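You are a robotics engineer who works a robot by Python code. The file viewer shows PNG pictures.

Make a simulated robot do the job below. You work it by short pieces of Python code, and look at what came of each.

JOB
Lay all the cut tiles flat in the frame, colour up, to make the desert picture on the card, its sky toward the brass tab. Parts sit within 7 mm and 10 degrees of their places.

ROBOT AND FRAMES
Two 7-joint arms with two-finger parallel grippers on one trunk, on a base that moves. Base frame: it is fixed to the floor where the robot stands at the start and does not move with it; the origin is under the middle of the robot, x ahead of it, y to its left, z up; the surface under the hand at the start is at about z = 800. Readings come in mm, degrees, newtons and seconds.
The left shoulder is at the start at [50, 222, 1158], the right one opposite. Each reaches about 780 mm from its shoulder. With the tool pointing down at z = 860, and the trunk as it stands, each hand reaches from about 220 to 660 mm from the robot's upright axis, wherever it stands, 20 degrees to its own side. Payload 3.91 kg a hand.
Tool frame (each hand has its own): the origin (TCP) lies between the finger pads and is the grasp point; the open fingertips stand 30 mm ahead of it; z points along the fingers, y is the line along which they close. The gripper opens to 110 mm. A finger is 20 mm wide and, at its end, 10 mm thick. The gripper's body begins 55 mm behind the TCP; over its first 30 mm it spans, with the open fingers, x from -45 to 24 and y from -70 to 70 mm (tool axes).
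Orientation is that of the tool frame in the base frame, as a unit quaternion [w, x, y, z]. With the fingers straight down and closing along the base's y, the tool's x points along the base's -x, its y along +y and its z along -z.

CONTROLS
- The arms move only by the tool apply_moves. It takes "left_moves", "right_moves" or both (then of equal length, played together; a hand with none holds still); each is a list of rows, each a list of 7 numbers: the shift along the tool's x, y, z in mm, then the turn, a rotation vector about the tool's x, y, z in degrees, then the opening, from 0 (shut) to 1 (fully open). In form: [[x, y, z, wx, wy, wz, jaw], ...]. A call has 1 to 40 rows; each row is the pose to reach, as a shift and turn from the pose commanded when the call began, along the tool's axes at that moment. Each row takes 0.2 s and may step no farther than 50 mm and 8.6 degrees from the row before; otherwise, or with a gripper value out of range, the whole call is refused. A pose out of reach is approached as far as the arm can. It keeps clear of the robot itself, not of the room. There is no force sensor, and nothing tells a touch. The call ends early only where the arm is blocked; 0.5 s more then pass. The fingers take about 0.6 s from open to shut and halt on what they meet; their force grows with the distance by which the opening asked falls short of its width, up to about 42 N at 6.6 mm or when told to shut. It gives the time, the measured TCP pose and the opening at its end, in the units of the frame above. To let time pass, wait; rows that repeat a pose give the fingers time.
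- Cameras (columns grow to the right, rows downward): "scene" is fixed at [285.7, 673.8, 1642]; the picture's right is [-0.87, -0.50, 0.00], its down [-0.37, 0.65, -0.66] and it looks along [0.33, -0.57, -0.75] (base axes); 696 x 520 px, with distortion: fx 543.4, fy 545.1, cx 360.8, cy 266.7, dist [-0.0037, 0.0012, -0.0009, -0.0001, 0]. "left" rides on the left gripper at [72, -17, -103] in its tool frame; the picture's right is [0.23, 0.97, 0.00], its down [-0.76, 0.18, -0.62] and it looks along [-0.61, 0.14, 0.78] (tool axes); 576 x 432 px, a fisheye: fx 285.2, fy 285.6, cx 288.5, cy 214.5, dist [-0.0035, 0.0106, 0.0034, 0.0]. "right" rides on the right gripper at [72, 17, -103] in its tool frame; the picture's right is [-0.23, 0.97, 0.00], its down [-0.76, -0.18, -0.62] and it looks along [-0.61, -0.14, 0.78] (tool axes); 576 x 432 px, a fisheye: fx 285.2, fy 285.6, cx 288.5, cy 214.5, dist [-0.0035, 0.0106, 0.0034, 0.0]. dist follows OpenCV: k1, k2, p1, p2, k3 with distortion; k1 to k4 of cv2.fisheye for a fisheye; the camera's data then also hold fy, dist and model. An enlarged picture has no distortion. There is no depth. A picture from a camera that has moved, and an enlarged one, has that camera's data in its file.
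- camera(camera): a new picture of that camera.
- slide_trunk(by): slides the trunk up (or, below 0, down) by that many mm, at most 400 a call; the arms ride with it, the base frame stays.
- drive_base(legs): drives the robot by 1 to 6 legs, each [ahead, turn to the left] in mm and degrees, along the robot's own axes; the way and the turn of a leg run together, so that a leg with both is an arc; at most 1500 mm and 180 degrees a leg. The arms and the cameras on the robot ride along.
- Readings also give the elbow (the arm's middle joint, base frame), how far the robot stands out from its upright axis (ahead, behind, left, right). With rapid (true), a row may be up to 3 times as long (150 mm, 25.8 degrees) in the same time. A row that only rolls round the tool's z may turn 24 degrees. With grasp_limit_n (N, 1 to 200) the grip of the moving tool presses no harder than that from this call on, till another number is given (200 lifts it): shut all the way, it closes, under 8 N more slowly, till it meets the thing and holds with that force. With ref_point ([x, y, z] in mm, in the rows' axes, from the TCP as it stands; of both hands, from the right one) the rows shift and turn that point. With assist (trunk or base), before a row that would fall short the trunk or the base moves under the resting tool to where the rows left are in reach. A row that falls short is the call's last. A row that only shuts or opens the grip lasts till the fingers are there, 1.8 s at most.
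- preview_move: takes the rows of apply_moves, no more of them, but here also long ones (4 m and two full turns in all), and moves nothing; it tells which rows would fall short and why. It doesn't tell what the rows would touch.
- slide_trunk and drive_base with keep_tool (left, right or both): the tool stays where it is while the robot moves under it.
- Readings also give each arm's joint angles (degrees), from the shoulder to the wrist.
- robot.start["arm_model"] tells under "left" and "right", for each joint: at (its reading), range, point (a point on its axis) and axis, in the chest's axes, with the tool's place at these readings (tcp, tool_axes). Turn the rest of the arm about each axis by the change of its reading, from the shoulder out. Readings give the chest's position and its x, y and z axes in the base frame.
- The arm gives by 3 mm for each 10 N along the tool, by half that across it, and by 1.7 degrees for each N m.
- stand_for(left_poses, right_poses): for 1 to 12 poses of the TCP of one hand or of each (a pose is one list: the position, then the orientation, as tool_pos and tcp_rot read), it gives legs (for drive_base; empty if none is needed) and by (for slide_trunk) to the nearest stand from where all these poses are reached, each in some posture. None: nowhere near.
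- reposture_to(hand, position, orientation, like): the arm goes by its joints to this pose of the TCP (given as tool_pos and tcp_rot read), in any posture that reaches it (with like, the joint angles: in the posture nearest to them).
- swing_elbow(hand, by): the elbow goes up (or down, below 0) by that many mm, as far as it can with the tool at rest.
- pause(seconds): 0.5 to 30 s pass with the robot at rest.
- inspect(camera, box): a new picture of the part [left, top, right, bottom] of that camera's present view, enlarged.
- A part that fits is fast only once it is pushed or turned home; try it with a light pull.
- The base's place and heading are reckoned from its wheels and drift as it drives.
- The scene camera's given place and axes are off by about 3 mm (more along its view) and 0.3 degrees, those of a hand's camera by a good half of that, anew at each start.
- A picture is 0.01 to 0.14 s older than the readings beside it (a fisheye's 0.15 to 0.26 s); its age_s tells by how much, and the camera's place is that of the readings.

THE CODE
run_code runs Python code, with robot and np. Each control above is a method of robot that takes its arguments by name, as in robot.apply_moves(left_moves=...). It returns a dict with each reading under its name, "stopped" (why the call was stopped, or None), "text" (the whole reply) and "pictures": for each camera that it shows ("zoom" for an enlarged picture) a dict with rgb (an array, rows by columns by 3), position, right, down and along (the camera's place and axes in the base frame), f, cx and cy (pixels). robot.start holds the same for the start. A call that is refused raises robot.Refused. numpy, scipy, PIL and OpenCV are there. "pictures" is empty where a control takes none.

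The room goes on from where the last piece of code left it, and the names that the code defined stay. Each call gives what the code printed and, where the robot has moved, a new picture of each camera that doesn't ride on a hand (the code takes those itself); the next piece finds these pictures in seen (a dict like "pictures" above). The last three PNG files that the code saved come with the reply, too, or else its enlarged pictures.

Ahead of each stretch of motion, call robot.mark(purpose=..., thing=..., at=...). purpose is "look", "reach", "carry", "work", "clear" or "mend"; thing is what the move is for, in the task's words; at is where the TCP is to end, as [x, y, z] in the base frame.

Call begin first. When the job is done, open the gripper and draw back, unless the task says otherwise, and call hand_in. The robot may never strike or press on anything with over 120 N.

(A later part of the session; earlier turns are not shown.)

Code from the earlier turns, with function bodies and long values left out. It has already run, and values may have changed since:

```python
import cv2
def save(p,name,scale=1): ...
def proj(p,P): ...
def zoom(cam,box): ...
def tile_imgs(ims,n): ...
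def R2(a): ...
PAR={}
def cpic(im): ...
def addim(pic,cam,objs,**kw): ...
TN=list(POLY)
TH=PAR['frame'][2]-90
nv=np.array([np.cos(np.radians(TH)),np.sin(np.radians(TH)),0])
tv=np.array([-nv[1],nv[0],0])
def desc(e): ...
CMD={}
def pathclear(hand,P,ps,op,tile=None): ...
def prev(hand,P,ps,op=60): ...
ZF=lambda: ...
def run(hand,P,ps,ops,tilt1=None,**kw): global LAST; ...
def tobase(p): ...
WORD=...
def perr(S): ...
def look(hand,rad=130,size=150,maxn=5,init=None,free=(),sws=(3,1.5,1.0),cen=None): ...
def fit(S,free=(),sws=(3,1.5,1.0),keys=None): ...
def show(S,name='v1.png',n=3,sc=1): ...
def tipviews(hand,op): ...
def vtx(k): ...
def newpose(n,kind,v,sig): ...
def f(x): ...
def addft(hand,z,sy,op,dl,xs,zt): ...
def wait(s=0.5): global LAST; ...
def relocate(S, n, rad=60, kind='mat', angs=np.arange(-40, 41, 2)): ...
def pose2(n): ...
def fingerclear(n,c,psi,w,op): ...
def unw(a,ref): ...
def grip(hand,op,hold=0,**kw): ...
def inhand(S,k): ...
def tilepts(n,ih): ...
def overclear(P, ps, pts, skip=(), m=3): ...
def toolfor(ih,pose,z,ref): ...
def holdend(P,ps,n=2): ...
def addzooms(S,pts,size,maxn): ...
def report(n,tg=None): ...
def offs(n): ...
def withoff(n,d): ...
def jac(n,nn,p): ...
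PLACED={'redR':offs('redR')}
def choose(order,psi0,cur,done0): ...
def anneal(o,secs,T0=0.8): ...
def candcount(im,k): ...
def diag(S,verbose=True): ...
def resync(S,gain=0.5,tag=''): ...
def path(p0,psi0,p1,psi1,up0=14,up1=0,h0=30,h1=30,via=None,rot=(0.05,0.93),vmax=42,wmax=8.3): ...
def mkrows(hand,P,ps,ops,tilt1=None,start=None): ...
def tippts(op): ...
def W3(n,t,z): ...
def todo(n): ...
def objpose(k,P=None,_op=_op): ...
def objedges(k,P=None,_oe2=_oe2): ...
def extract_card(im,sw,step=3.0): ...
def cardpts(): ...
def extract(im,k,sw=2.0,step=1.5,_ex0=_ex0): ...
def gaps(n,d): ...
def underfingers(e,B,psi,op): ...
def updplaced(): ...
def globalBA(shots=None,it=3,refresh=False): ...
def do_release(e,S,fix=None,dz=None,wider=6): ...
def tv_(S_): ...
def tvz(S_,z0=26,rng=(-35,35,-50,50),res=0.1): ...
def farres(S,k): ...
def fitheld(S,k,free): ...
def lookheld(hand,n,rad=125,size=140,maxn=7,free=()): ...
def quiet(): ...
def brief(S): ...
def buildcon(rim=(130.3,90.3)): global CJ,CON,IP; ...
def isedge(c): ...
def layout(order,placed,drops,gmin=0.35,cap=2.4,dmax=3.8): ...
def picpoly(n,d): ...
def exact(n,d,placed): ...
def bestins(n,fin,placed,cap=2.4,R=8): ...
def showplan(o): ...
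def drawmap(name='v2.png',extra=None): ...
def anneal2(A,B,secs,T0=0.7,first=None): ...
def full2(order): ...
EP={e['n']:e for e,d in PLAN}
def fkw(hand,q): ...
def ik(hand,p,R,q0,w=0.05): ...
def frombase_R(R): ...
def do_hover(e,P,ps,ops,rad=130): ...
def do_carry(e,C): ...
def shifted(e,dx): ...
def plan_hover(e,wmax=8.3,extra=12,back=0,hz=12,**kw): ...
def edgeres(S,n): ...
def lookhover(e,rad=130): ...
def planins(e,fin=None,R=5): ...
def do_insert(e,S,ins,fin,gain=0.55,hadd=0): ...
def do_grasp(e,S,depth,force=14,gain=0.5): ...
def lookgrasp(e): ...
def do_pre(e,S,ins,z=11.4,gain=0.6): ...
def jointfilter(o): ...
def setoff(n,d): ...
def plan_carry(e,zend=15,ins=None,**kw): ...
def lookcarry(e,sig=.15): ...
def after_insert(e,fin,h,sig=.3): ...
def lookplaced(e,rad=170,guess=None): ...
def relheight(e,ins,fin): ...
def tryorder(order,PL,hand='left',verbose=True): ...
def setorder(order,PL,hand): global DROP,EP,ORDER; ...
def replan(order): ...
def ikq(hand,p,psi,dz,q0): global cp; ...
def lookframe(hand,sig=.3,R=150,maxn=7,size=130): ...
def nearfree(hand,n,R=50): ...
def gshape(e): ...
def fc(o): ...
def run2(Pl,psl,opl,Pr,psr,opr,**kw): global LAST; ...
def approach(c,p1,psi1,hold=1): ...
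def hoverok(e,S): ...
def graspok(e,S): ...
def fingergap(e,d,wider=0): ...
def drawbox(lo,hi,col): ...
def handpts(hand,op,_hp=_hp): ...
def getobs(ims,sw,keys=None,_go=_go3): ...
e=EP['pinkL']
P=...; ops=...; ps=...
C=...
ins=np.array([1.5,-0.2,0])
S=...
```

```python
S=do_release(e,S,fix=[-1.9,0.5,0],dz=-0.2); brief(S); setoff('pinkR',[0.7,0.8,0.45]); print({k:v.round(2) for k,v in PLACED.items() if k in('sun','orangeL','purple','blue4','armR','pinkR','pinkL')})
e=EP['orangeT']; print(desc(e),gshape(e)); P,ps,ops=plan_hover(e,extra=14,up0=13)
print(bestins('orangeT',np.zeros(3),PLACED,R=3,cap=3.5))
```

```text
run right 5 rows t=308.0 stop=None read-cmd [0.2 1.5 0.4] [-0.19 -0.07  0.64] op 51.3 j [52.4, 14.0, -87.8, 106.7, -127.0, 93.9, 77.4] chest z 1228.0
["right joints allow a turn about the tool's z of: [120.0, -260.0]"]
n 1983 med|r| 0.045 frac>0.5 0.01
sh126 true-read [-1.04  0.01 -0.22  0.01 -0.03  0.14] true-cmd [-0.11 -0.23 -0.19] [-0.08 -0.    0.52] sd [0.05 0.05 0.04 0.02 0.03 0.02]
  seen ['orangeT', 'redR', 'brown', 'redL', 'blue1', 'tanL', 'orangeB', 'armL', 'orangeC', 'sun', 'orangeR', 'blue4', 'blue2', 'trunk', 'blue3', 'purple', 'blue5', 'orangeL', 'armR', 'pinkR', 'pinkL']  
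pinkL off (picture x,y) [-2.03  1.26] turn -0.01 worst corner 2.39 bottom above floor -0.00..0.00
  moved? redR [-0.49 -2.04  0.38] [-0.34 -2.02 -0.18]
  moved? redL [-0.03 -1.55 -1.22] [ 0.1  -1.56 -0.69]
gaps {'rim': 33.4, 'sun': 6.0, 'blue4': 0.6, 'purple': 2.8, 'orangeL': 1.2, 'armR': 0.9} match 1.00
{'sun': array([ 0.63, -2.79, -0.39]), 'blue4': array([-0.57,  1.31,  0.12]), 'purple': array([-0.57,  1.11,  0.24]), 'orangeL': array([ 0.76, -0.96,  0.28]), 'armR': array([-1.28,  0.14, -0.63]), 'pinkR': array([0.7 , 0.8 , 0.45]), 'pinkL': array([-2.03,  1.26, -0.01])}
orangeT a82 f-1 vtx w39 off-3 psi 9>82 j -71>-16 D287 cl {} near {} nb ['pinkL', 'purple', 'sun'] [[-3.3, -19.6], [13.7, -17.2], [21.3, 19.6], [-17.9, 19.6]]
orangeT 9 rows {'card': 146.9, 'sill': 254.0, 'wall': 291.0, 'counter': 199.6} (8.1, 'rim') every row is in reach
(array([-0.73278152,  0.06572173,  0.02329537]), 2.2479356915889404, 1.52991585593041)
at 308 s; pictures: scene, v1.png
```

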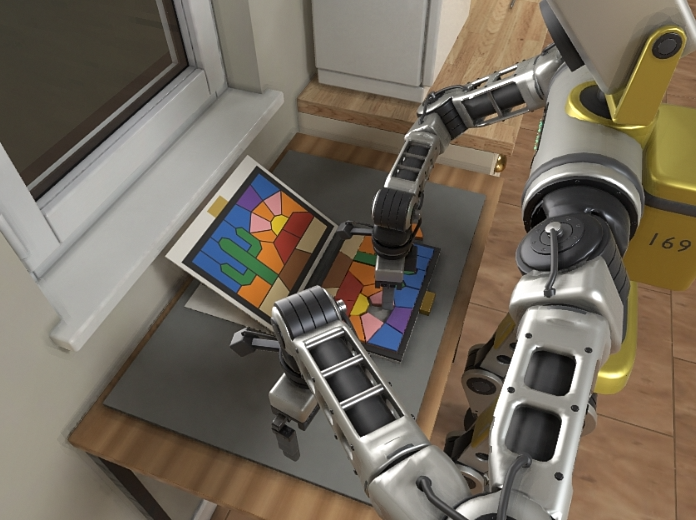

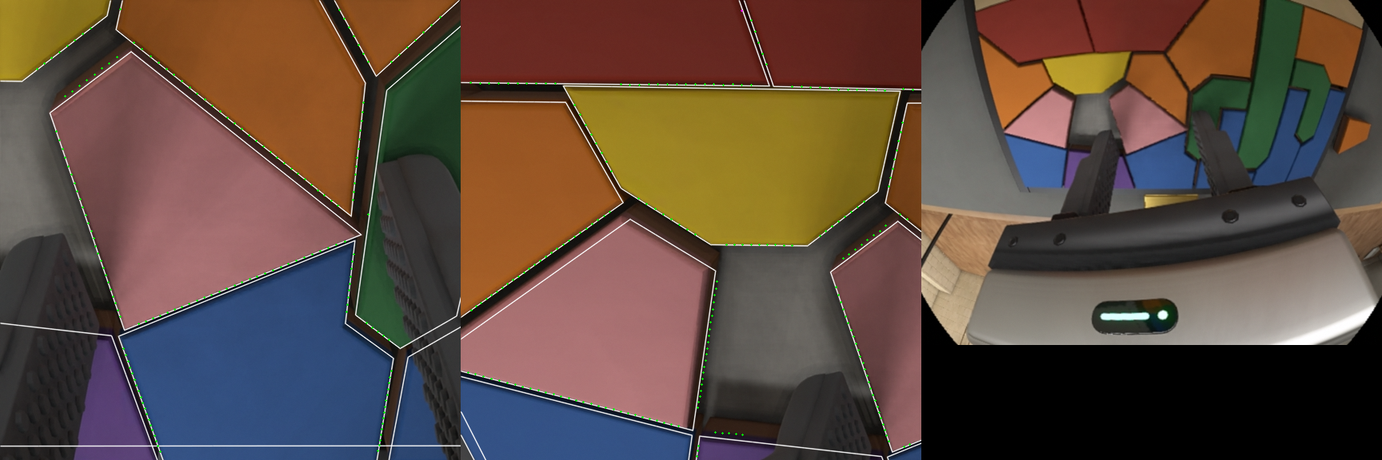

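```python
assert e['hok']; S=do_hover(e,P,ps,ops)
if hoverok(e,S):
    S=do_grasp(e,S,3.9,force=16); C=plan_carry(e,ins=np.array([-0.7,0,0]),h0=24,h1=24)
    if C['ok'] and graspok(e,S): S=do_carry(e,C); print(bestins('orangeT',np.zeros(3),PLACED,R=3,cap=3.5))
show(S,sc=0.6); print({k:v.round(2) for k,v in PLACED.items() if k in('sun','purple','pinkR','pinkL')})
```

```text
run right 9 rows t=310.0 stop=None read-cmd [ 0.7  0.3 -0.1] [0.22 0.04 0.06] op 53.3 j [48.8, 54.0, -82.8, 125.7, -124.9, 82.5, 63.8] chest z 1228.0
["right joints allow a turn about the tool's z of: [140.0, -260.0]"]
n 857 med|r| 0.061 frac>0.5 0.00
sh127 true-read [ 0.65 -1.35 -2.04  0.11  0.11 -0.01] true-cmd [ 1.18  0.19 -0.18] [ 0.23  0.19 -0.1 ] sd [0.05 0.03 0.1  0.04 0.03 0.02]
  seen ['orangeT', 'blue1', 'orangeB', 'armL', 'blue2', 'trunk', 'blue3'] POOR {'blue1': 0.51}
tile change [ 0.08 -0.01 -0.08] match 1.00
hover ok True opening 53.3 {}
finger room {} move [ -0.5  -0.1 -15.8] -0.0
run right 7 rows t=312.9 stop=None read-cmd [ 0.5 -0.8 -1.3] [0.22 0.04 0.25] op 38.2 j [48.6, 53.5, -85.5, 123.6, -126.6, 79.8, 63.8] chest z 1227.4
["right joints allow a turn about the tool's z of: [150.0, -260.0]"]
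n 721 med|r| 0.051 frac>0.5 0.01
sh128 true-read [ 0.43 -0.7  -0.58  0.05  0.14  0.06] true-cmd [ 0.68 -0.54 -1.66] [0.14 0.17 0.08] sd [0.04 0.03 0.1  0.04 0.03 0.02]
  seen ['blue1', 'orangeB', 'armL', 'blue2', 'trunk', 'blue3', 'orangeT'] POOR {'blue1': 0.64}
depth 5.6 opening 38.2 width 39.1 tile moved [ 0.49 -0.77  0.95] match 1.00
orangeT 14 rows {'card': 129.2, 'sill': 250.9, 'wall': 287.9, 'counter': 198.9} (6.1, 'pinkL') every row is in reach tilt [-0.13  0.18  0.  ] ins [-0.7  0.   0. ]
run right 14 rows t=316.1 stop=None read-cmd [-0.6  0.5 -1.1] [ 0.04 -0.1   0.37] op 38.2 j [61.2, 7.1, -94.6, 101.1, -119.5, 88.0, 14.5] chest z 1227.4
["right joints allow a turn about the tool's z of: [190.0, -190.0]"]
n 1297 med|r| 0.041 frac>0.5 0.01
sh129 true-read [-0.36 -0.22  1.09 -0.05 -0.11  0.04] true-cmd [-1.41 -0.12  0.04] [-0.04  0.02  0.13] sd [0.06 0.06 0.05 0.04 0.03 0.02]
  no slip (0.07)
  seen ['redR', 'brown', 'redL', 'tanR', 'orangeC', 'sun', 'orangeR', 'blue4', 'purple', 'blue5', 'orangeL', 'pinkR', 'pinkL', 'orangeT'] POOR {'redL': 0.69, 'orangeC': 0.25, 'sun': 0.19}
orangeT off (picture x,y) [-0.6   1.43] turn 0.13 worst corner 1.61 bottom above floor 15.03..15.06
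  moved? orangeR [-0.32 -0.73 -0.21] [-0.35 -1.09 -0.22]
  moved? pinkR [0.7  0.8  0.45] [1.58 1.2  0.45]
(array([-0.28463959, -0.14543199,  0.15410323]), 2.4986936386268987, 2.226027521980189)
{'sun': array([ 0.7 , -2.99, -0.35]), 'purple': array([-0.57,  1.18,  0.26]), 'pinkR': array([1.58, 1.2 , 0.45]), 'pinkL': array([-1.9 ,  1.1 , -0.02])}
at 317 s; pictures: scene, v1.png
```

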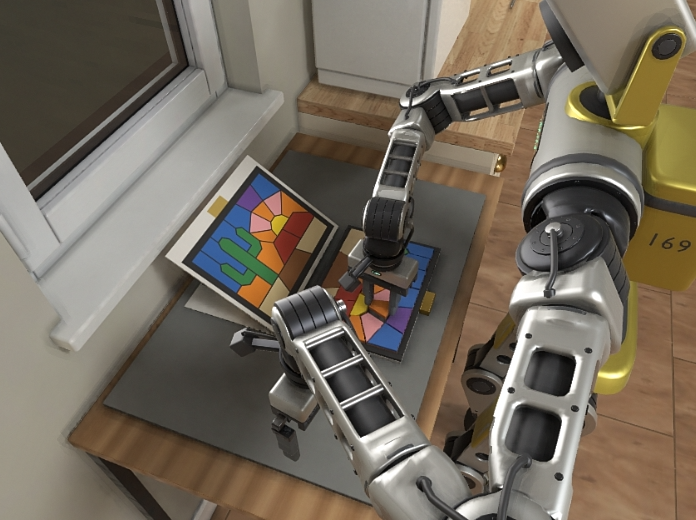

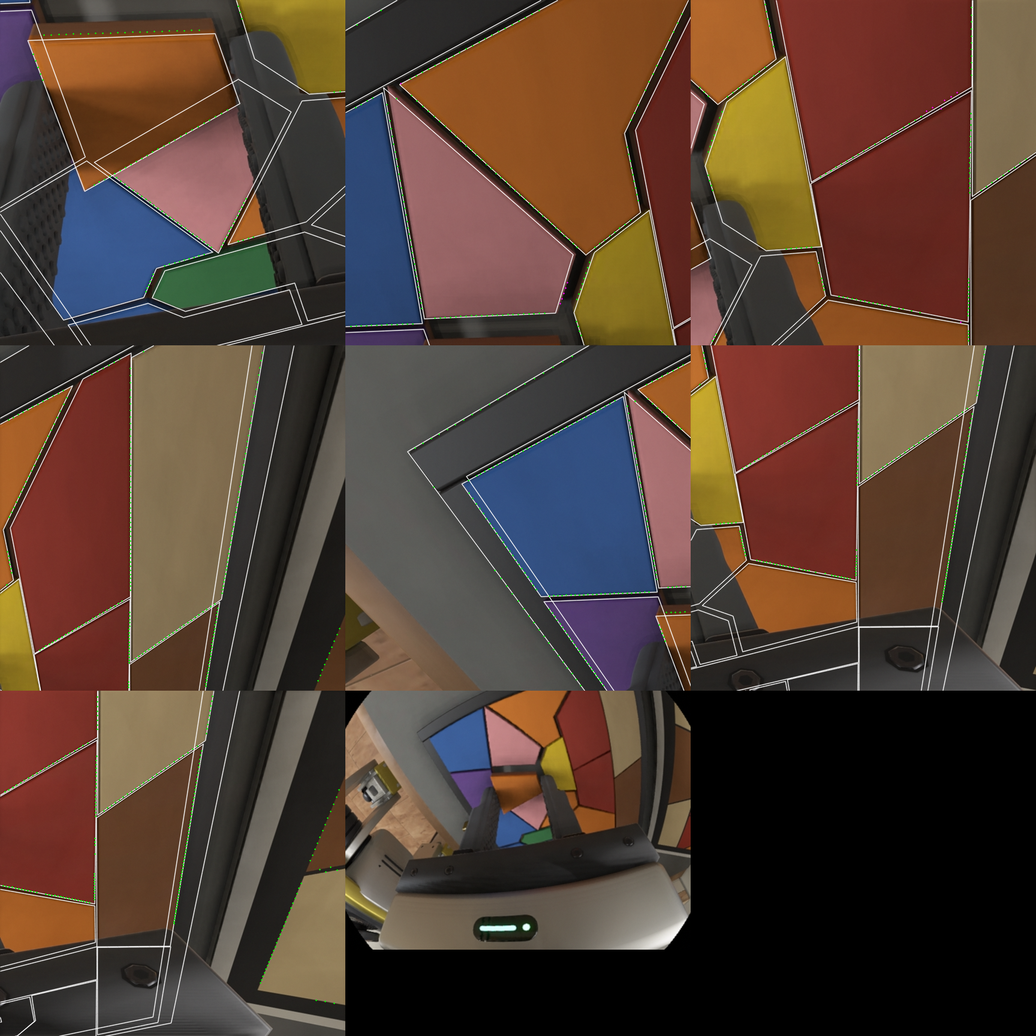

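```python
ins=np.array([-0.45,-0.2,0.1]); S=do_pre(e,S,ins,z=11.7)
if min(exact('orangeT',offs('orangeT'),PLACED).values())>1.3:
    S=do_insert(e,S,ins,ins,gain=0.7,hadd=-0.3)
brief(S)
```

```text
run right 5 rows t=317.6 stop=None read-cmd [-0.2  0.6  0. ] [ 0.04 -0.1   0.27] op 38.2 j [61.0, 7.1, -94.8, 100.6, -119.7, 87.6, 14.1] chest z 1227.4
["right joints allow a turn about the tool's z of: [190.0, -190.0]"]
n 1221 med|r| 0.028 frac>0.5 0.01
sh130 true-read [ 1.1  -0.23 -0.68 -0.09 -0.04 -0.04] true-cmd [-0.07 -0.25  0.31] [-0.05  0.03 -0.01] sd [0.05 0.06 0.05 0.04 0.03 0.02]
  no slip (0.05)
  seen ['redR', 'brown', 'redL', 'tanR', 'sun', 'orangeR', 'purple', 'blue5', 'orangeL', 'pinkR', 'pinkL', 'orangeT'] POOR {'redR': 0.61, 'redL': 0.66, 'sun': 0.24}
orangeT off (picture x,y) [-0.71 -0.06] turn 0.09 worst corner 0.75 bottom above floor 11.99..12.04
error to ins [-0.26  0.14 -0.01] {'rim': 34.6, 'sun': 4.2, 'blue4': 2.9, 'purple': 2.4, 'blue5': 3.1, 'pinkR': 3.1, 'pinkL': 2.0}
insert [-0.4 -0.2  0.1] {'rim': 34.7, 'sun': 4.1, 'blue4': 3.2, 'purple': 2.5, 'blue5': 3.0, 'pinkR': 2.8, 'pinkL': 2.3} final [-0.4 -0.2  0.1] height 7.2 ['pinkL', 'purple', 'sun']
run right 7 rows t=319.1 stop=None read-cmd [-0.9  0.3 -0.2] [ 0.04 -0.1   0.27] op 38.2 j [60.5, 7.1, -95.2, 100.0, -120.2, 87.0, 13.9] chest z 1227.4
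["right joints allow a turn about the tool's z of: [190.0, -190.0]"]
n 1002 med|r| 0.029 frac>0.5 0.01
sh131 true-read [-0.05 -0.79  0.76 -0.09  0.05  0.02] true-cmd [-0.06 -0.06 -0.47] [-0.03 -0.01 -0.02] sd [0.09 0.06 0.06 0.05 0.05 0.02]
  no slip (0.09)
  seen ['redR', 'brown', 'redL', 'tanR', 'sun', 'orangeR', 'blue5', 'orangeL', 'pinkR', 'pinkL', 'orangeT'] POOR {'redR': 0.62, 'redL': 0.65, 'sun': 0.11, 'orangeL': 0.67}
orangeT off (picture x,y) [-0.51 -0.13] turn 0.08 worst corner 0.56 bottom above floor 6.68..6.70
error to aim [-0.06  0.07 -0.02] gaps {'rim': 34.7, 'sun': 4.2, 'blue4': 3.0, 'purple': 2.3, 'blue5': 2.9, 'pinkR': 3.0, 'pinkL': 2.0}
at 319 s; pictures: scene, v1.png
```

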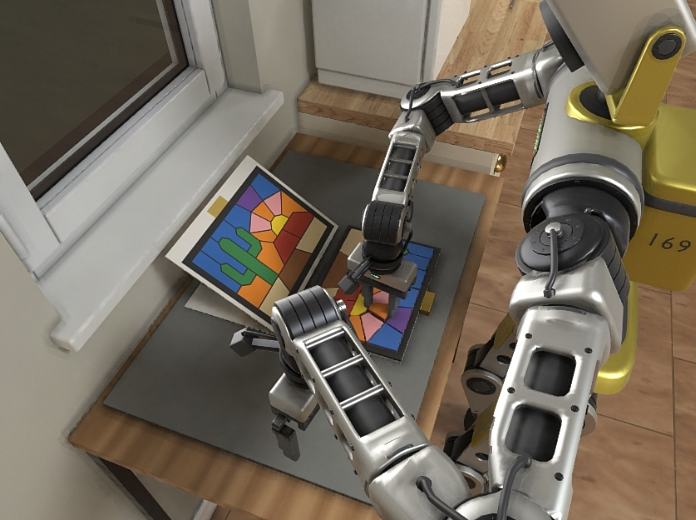

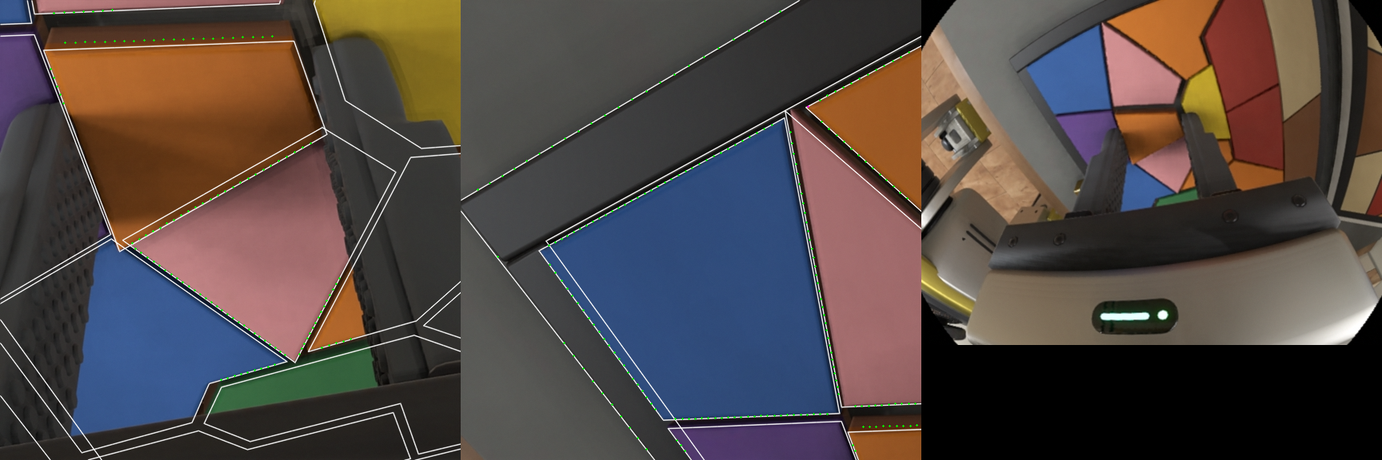

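```python
S=do_release(e,S); show(S,sc=0.7); print({k:v.round(2).tolist() for k,v in PLACED.items()},len(PLACED))
```

```text
run right 2 rows t=319.9 stop=None read-cmd [-0.9  0.2 -0.1] [ 0.05 -0.1   0.28] op 45.2 j [60.5, 7.1, -95.2, 100.0, -120.1, 87.0, 13.9] chest z 1227.4
["right joints allow a turn about the tool's z of: [190.0, -190.0]"]
n 1251 med|r| 0.021 frac>0.5 0.01
sh132 true-read [-0.19 -0.9   0.6  -0.11  0.03  0.01] true-cmd [-0.12 -0.27 -0.42] [-0.05 -0.01 -0.03] sd [0.08 0.05 0.05 0.05 0.04 0.02]
  seen ['redR', 'brown', 'redL', 'tanR', 'sun', 'orangeR', 'purple', 'blue5', 'pinkR', 'pinkL', 'orangeT'] POOR {'sun': 0.04}
orangeT off (picture x,y) [-0.85  0.04] turn 0.20 worst corner 0.92 bottom above floor -0.00..0.00
gaps {'rim': 34.5, 'sun': 4.2, 'blue4': 2.7, 'purple': 2.3, 'blue5': 3.1, 'pinkR': 3.4, 'pinkL': 1.8} match 1.00
{'redR': [-0.16, -2.35, -0.22], 'brown': [-0.85, -0.73, 0.15], 'redL': [0.6, -1.69, -0.81], 'blue1': [-1.4, 0.81, -0.01], 'tanL': [-0.06, -1.16, 0.04], 'orangeB': [-1.27, -1.78, -0.29], 'tanR': [-1.23, -1.11, -0.05], 'armL': [-2.42, -2.24, 0.46], 'orangeC': [0.2, -1.22, 0.45], 'sun': [0.58, -2.99, -0.27], 'orangeR': [-0.24, -1.22, -0.31], 'blue4': [-0.34, 1.42, 0.11], 'blue2': [-2.03, -1.13, -0.35], 'trunk': [-1.88, -2.12, 0.12], 'blue3': [-2.05, 1.14, -0.36], 'purple': [-0.57, 1.0, 0.2], 'blue5': [0.09, 0.82, -0.06], 'orangeL': [0.91, -1.15, 0.23], 'armR': [-1.28, 0.14, -0.63], 'pinkR': [1.81, 1.06, 0.2], 'pinkL': [-1.7, 0.96, -0.16], 'orangeT': [-0.85, 0.04, 0.2]} 22
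at 320 s; pictures: scene, v1.png
```

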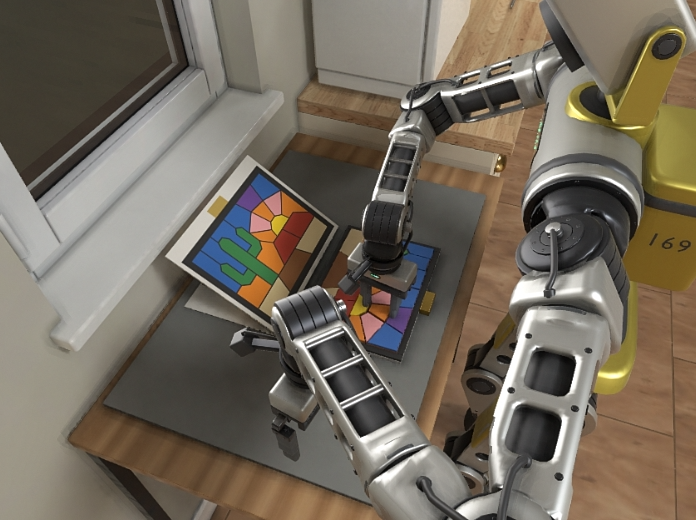

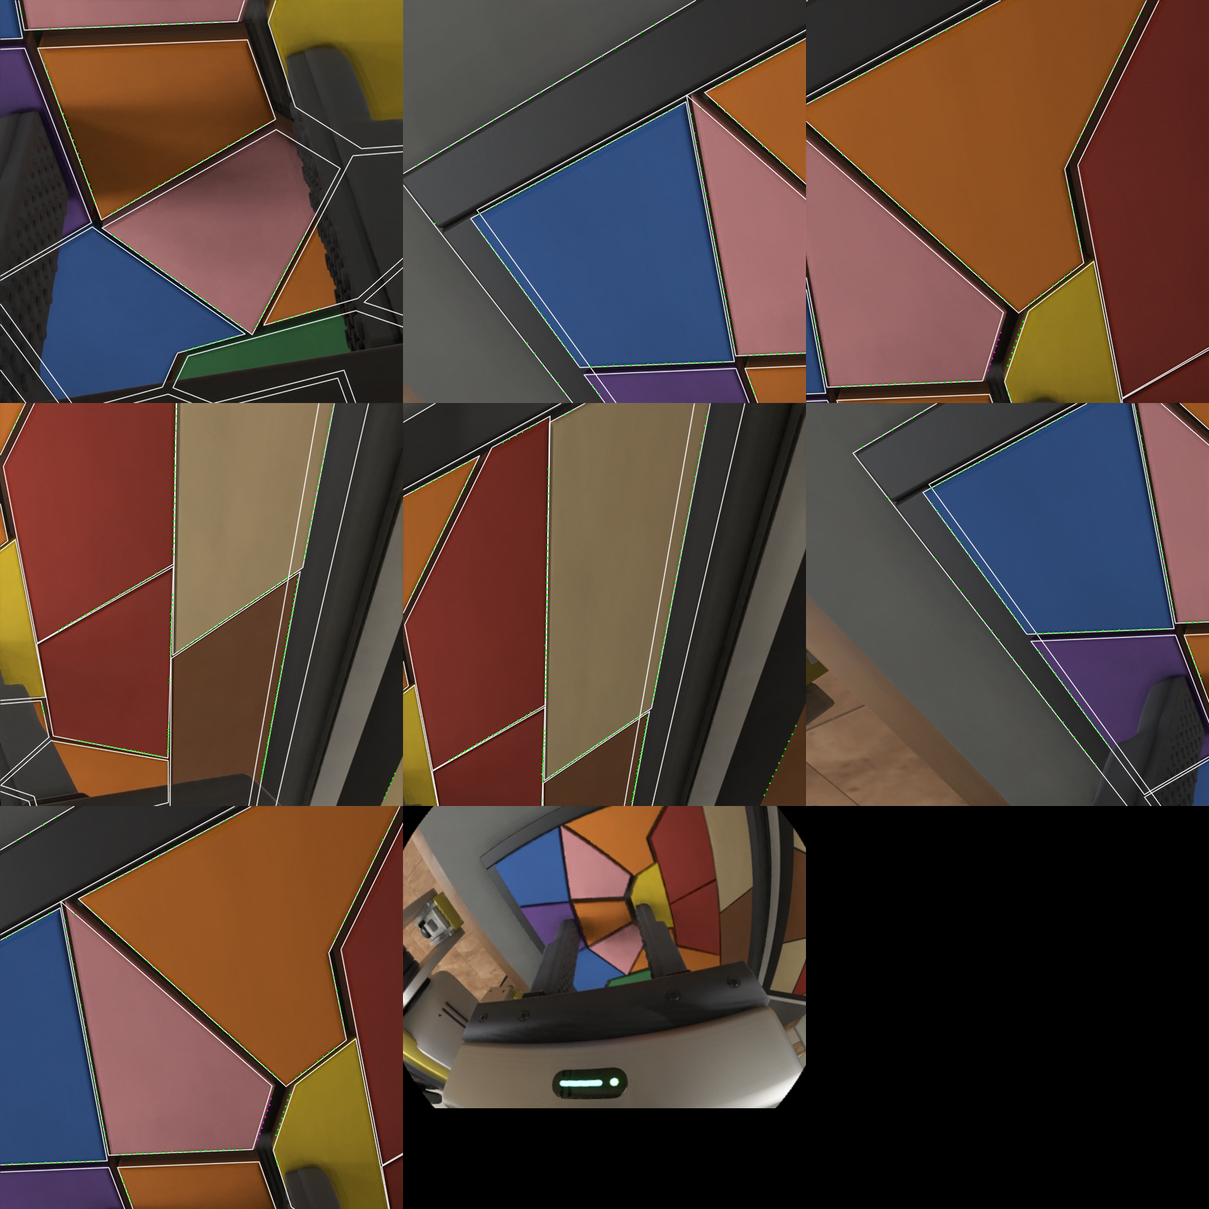

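```python
c=CMD['right']; P,ps=path(c['p'],c['psi'],W3(575,-240,1000),TH+165,up0=14,h0=55,h1=tv*45+np.array([0,0,-10.]),rot=(0.1,0.95))
pv=prev('right',P,ps,110)['text']; print(len(P),pathclear('right',P,ps,110),pv); assert pv.startswith('every')
ops=np.interp(np.arange(len(P)),[2,len(P)-4],[c['op'],110])
robot.mark(purpose='clear',thing=WORD['orangeT'],at=tobase(P[-1])); run('right',P,ps,ops,[0,0,0])
```

```text
15 {'card': 96.3, 'sill': 278.6, 'wall': 315.6, 'counter': 174.1} every row is in reach
run right 15 rows t=323.4 stop=None read-cmd [-0.5 -0.7 -0.8] [ 0.33 -0.36 -0.09] op 109.5 j [80.6, 65.1, -88.5, 135.1, -98.0, 87.5, -94.6] chest z 1227.4
["right joints allow a turn about the tool's z of: [260.0, -70.0]"]
at 323 s; pictures: scene
```

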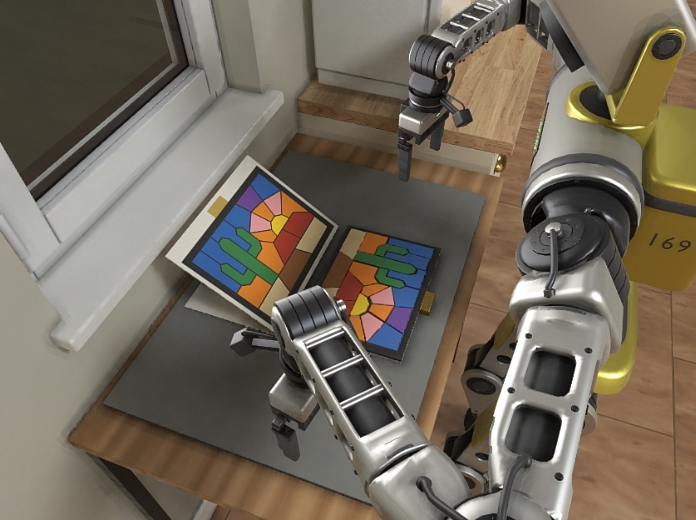

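```python
S=lookframe('right',sig=.5,R=500,maxn=8,size=120)
z1=zoom('scene',[150,140,460,372]); p=S['full']
save(tile_imgs([z1['rgb'],p['rgb']],2),'v1.png',1.1); show(S,'v2.png',n=4,sc=0.55)
for n in TN: report(n)
```

```text
n 3221 med|r| 0.041 frac>0.5 0.01
sh133 true-read [-0.02 -0.42 -0.56  0.19  0.03  0.07] true-cmd [-0.07 -0.79 -0.79] [ 0.52 -0.36 -0.1 ] sd [0.2  0.12 0.17 0.03 0.03 0.02]
  seen ['redR', 'brown', 'redL', 'blue1', 'tanL', 'orangeB', 'tanR', 'armL', 'orangeC', 'sun', 'orangeR', 'blue4', 'blue2', 'trunk', 'blue3', 'purple', 'blue5', 'orangeL', 'armR', 'pinkR', 'pinkL', 'orangeT'] POOR {'redR': 0.12, 'redL': 0.0, 'blue1': 0.38, 'tanL': 0.37, 'orangeB': 0.0, 'armL': 0.17, 'orangeC': 0.0, 'sun': 0.14, 'blue4': 0.36, 'blue2': 0.17, 'trunk': 0.48, 'blue3': 0.63, 'purple': 0.48, 'orangeL': 0.0, 'pinkR': 0.46, 'pinkL': 0.24, 'orangeT': 0.27}
  moved? orangeB [-1.27 -1.78 -0.29] [-1.28 -2.29 -0.16]
  moved? sun [ 0.58 -2.99 -0.27] [ 1.02 -3.35 -0.31]
  moved? blue4 [-0.34  1.42  0.11] [ 0.05  1.12 -0.  ]
  moved? blue2 [-2.03 -1.13 -0.35] [-2.03 -1.29  0.04]
  moved? trunk [-1.88 -2.12  0.12] [-2.05 -2.53  0.11]
  moved? purple [-0.57  1.    0.2 ] [-0.87  1.04  0.49]
  moved? pinkR [1.81 1.06 0.2 ] [1.55 0.48 0.23]
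blue1 off (picture x,y) [-1.32  0.74] turn 0.07 worst corner 1.58 bottom above floor -0.01..-0.01
blue2 off (picture x,y) [-2.03 -1.29] turn 0.04 worst corner 2.43 bottom above floor -0.01..-0.00
blue3 off (picture x,y) [-2.23  0.88] turn -0.08 worst corner 2.45 bottom above floor -0.01..-0.00
blue4 off (picture x,y) [0.05 1.12] turn -0.00 worst corner 1.12 bottom above floor -0.01..-0.00
purple off (picture x,y) [-0.87  1.04] turn 0.49 worst corner 1.65 bottom above floor -0.01..-0.00
blue5 off (picture x,y) [0.06 1.01] turn -0.01 worst corner 1.02 bottom above floor -0.00..0.00
pinkL off (picture x,y) [-1.83  1.06] turn -0.12 worst corner 2.15 bottom above floor -0.00..0.00
orangeT off (picture x,y) [-0.85  0.1 ] turn -0.02 worst corner 0.87 bottom above floor -0.00..0.00
pinkR off (picture x,y) [1.55 0.48] turn 0.23 worst corner 1.70 bottom above floor -0.00..0.00
orangeL off (picture x,y) [ 0.91 -1.15] turn 0.23 worst corner 1.52 bottom above floor -0.00..0.00
orangeR off (picture x,y) [-0.13 -1.17] turn -0.25 worst corner 1.28 bottom above floor 0.00..0.01
sun off (picture x,y) [ 1.02 -3.35] turn -0.31 worst corner 3.62 bottom above floor 0.00..0.00
redL off (picture x,y) [ 0.6  -1.69] turn -0.81 worst corner 2.23 bottom above floor 0.00..0.01
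redR off (picture x,y) [-0.1  -2.53] turn -0.23 worst corner 2.70 bottom above floor 0.00..0.01
orangeC off (picture x,y) [ 0.2  -1.22] turn 0.45 worst corner 1.46 bottom above floor -0.00..0.00
orangeB off (picture x,y) [-1.28 -2.29] turn -0.16 worst corner 2.73 bottom above floor -0.01..-0.00
trunk off (picture x,y) [-2.05 -2.53] turn 0.11 worst corner 3.35 bottom above floor -0.01..0.00
armL off (picture x,y) [-2.53 -2.34] turn 0.58 worst corner 3.76 bottom above floor -0.01..-0.00
armR off (picture x,y) [-1.53  0.04] turn -0.43 worst corner 1.73 bottom above floor -0.01..-0.00
tanL off (picture x,y) [-0.1  -1.09] turn -0.06 worst corner 1.14 bottom above floor -0.00..0.00
brown off (picture x,y) [-0.85 -0.77] turn 0.20 worst corner 1.29 bottom above floor 0.00..0.01
tanR off (picture x,y) [-1.01 -1.36] turn -0.02 worst corner 1.71 bottom above floor 0.00..0.01
at 323 s; pictures: v1.png, v2.png
```

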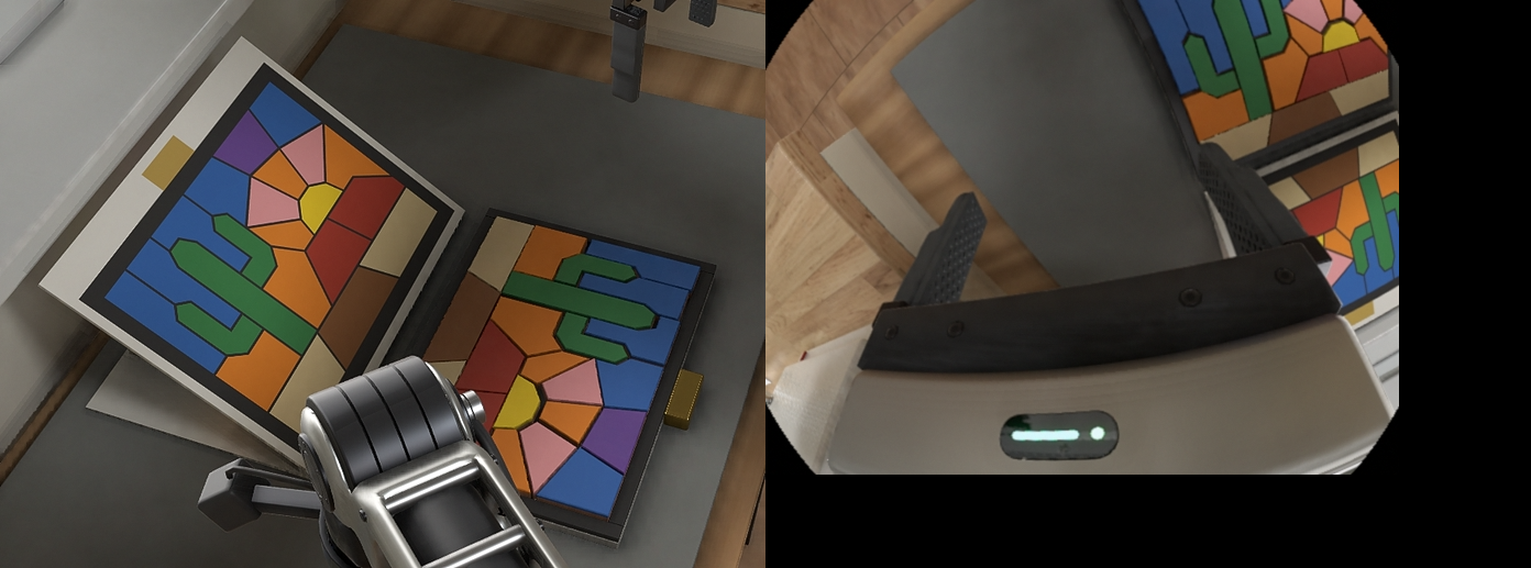

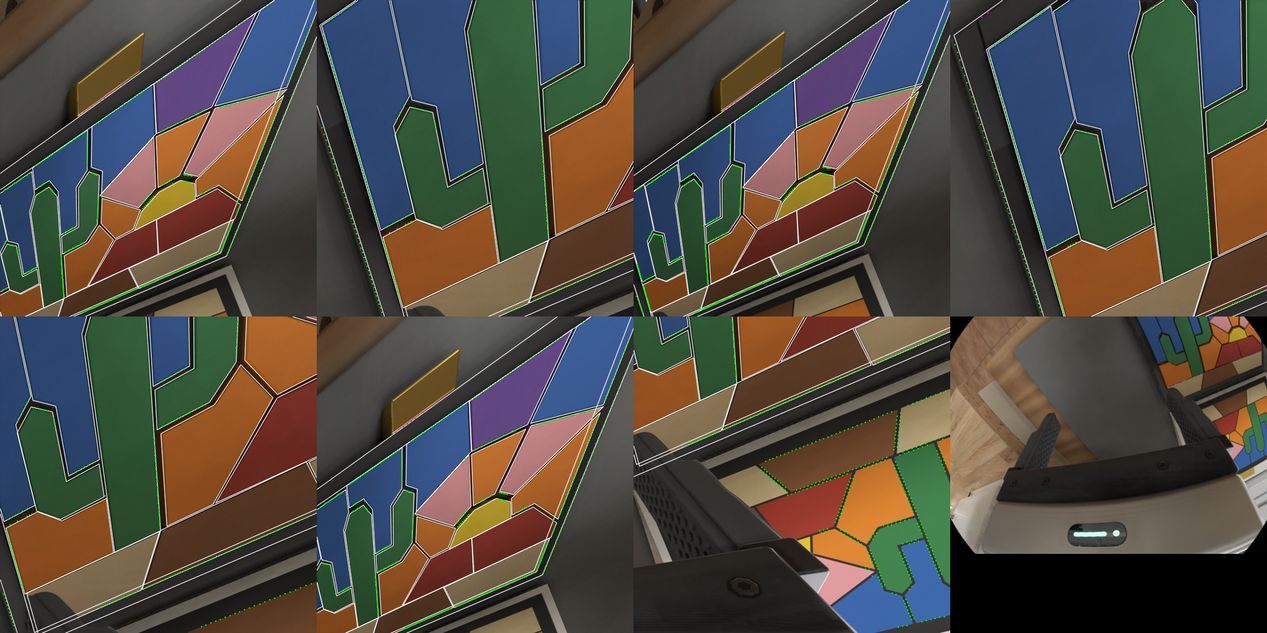

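```python
res_=0.22; gx=np.arange(-145,145,res_); gy=np.arange(105,-105,-res_); Xg,Yg=np.meshgrid(gx,gy); Rf=R2(PAR['frame'][2])
Wd=np.concatenate([np.stack([Xg,Yg],-1)@Rf.T+PAR['frame'][:2],np.full(Xg.shape+(1,),ZF()+9.8)],-1)
def orthoof(ims):
    out=np.zeros(Xg.shape+(3,),np.uint8); best=np.zeros(Xg.shape)
    for im in ims:
        pc=cpic(im); u=proj(pc,Wd).astype(np.float32); h,w=im['pic']['rgb'].shape[:2]; m=np.minimum(np.minimum(u[...,0],w-1-u[...,0]),np.minimum(u[...,1],h-1-u[...,1])); m=np.where(m>1,np.minimum(m,40)*im['pic']['f']/1000,0)
        o=cv2.remap(im['pic']['rgb'],u[...,0],u[...,1],cv2.INTER_CUBIC); k=m>best; out[k]=o[k]; best[k]=m[k]
    out=np.clip(out*1.35,0,255).astype(np.uint8)
    for n in TN:
        Q=picpoly(n,PLACED[n]); cv2.polylines(out,[np.round(np.c_[(Q[:,0]+145)/res_,(105-Q[:,1])/res_]*8).astype(np.int32)],True,(255,255,255),1,cv2.LINE_AA,3)
    return out
zs=[addim(zoom('scene',b),'scene',[]) for b in([320,215,450,313],[315,280,445,378])]
save(orthoof(zs),'v1.png',1); save(orthoof(S['ims']),'v2.png',1)
```

```text
at 323 s; pictures: v1.png, v2.png
```

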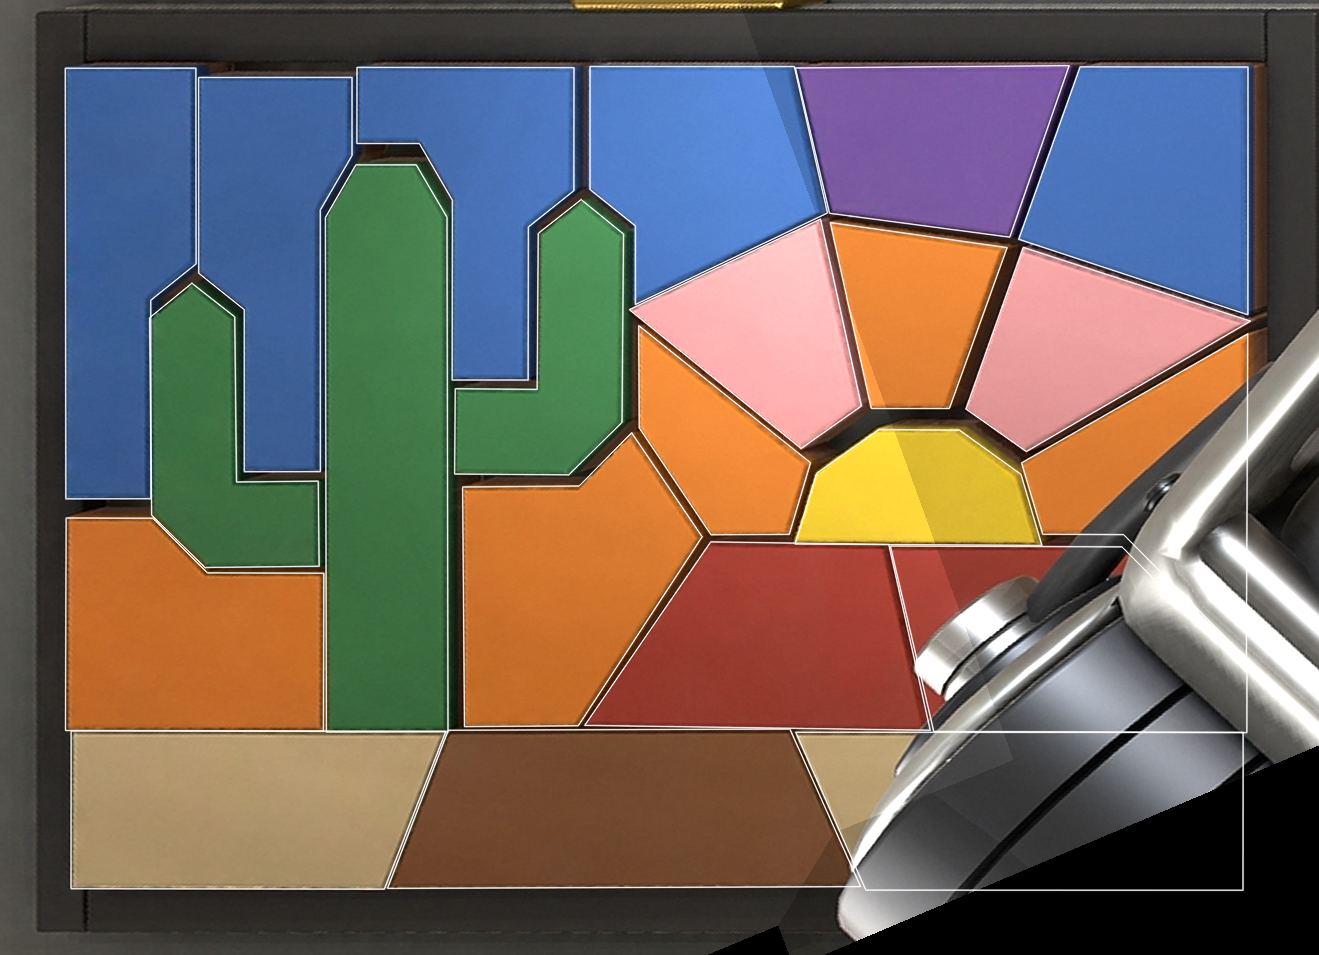

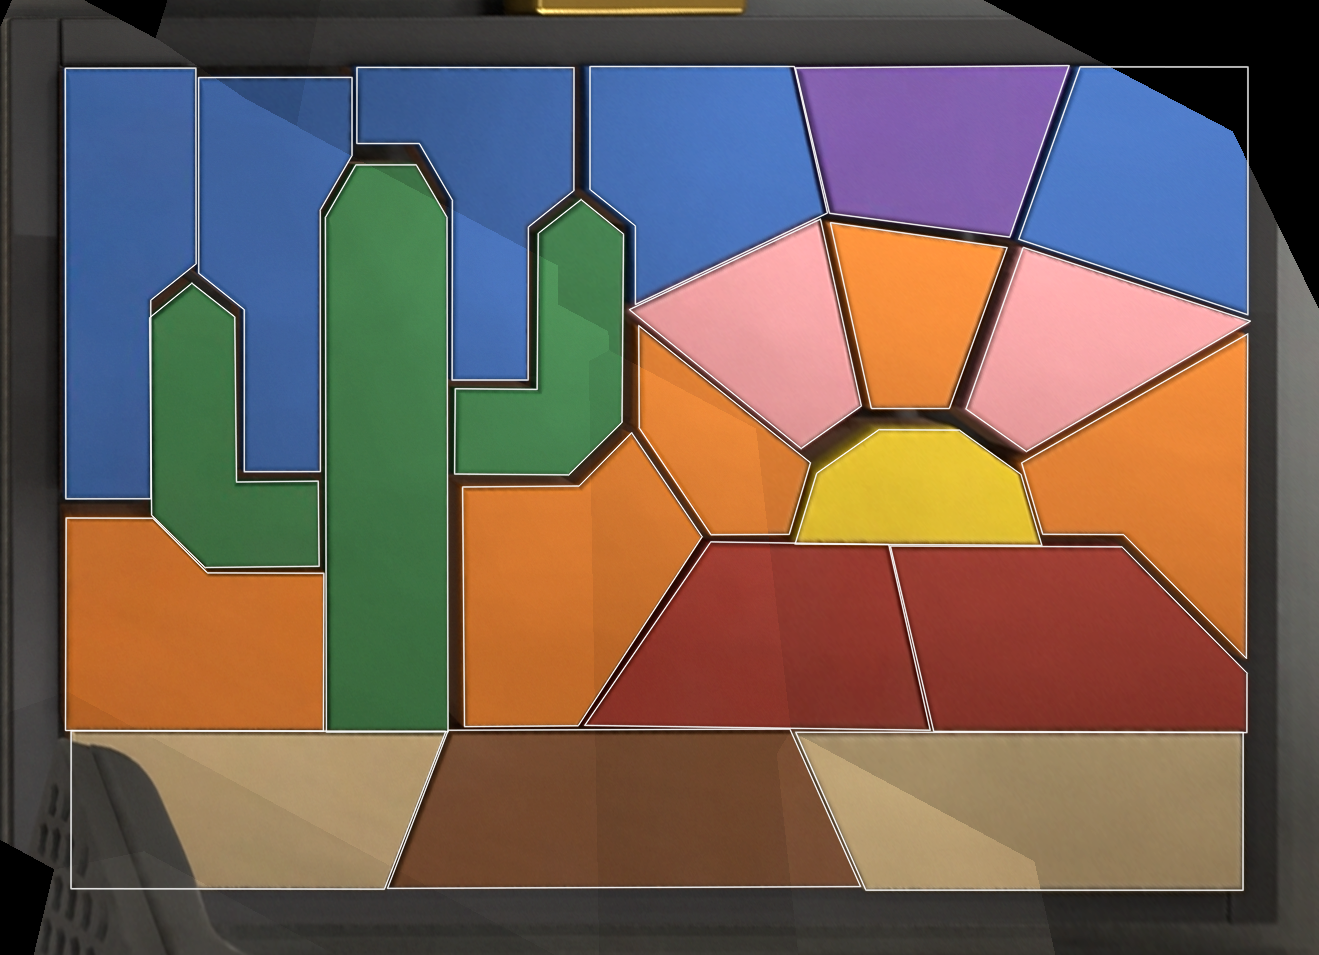

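```python
from PIL import Image
r = robot.camera(camera="scene")
Image.fromarray(r["pictures"]["scene"]["rgb"]).resize((1392,1040), Image.LANCZOS).save("final_scene.png")
print(r["text"][:1500])
```

```text
taken
at 323 s; pictures: final_scene.png
```

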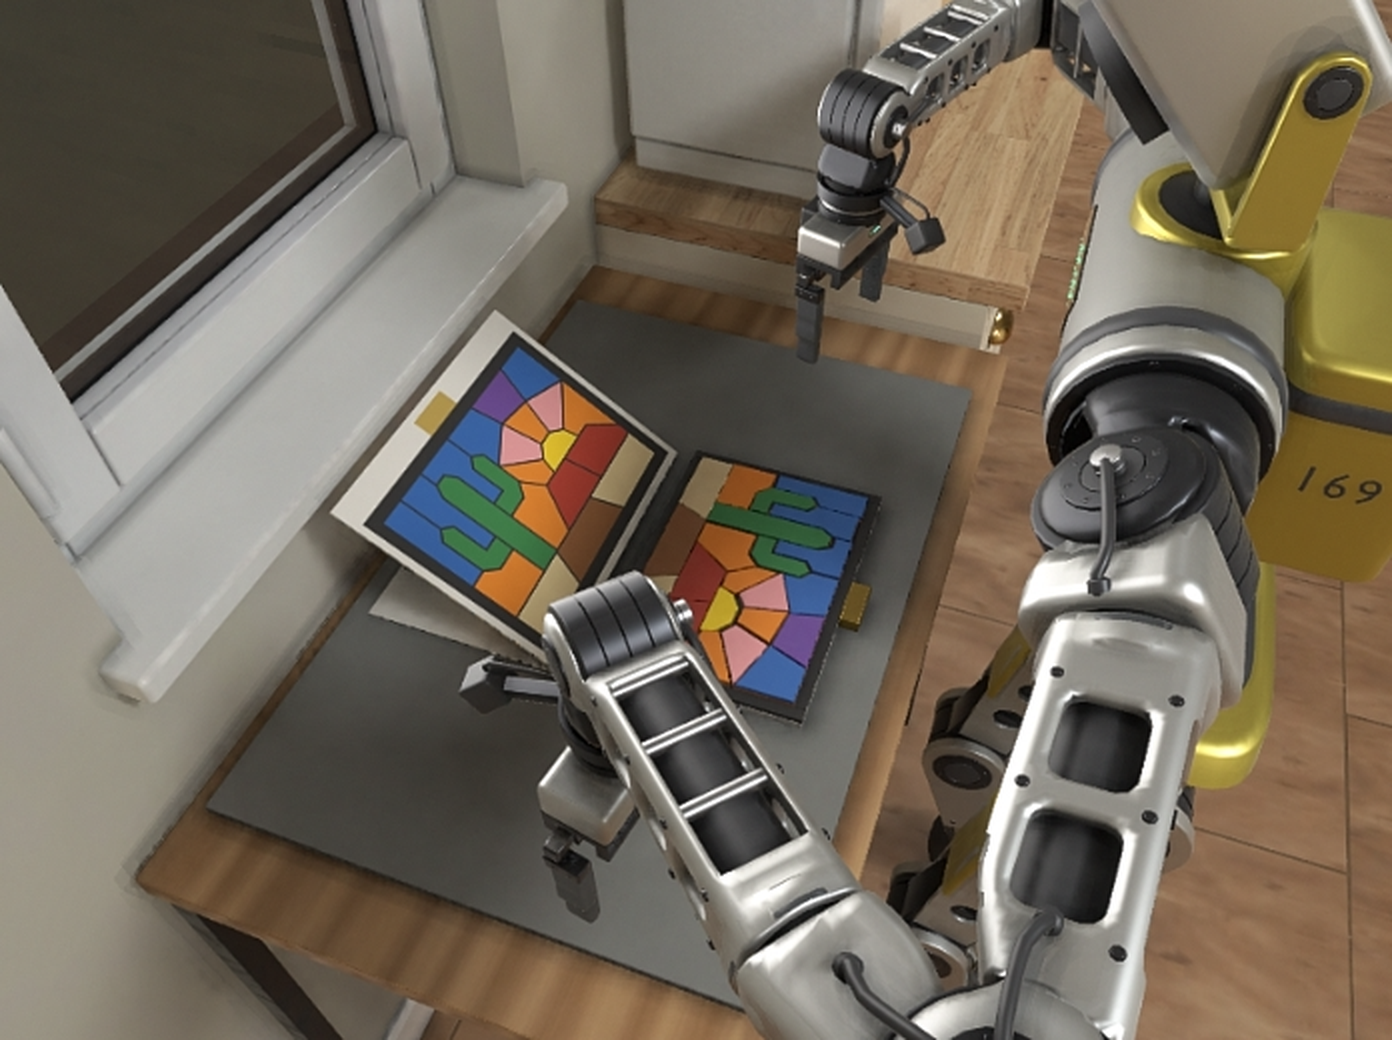

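Request:
hand_in()

```text
Handed in.
```

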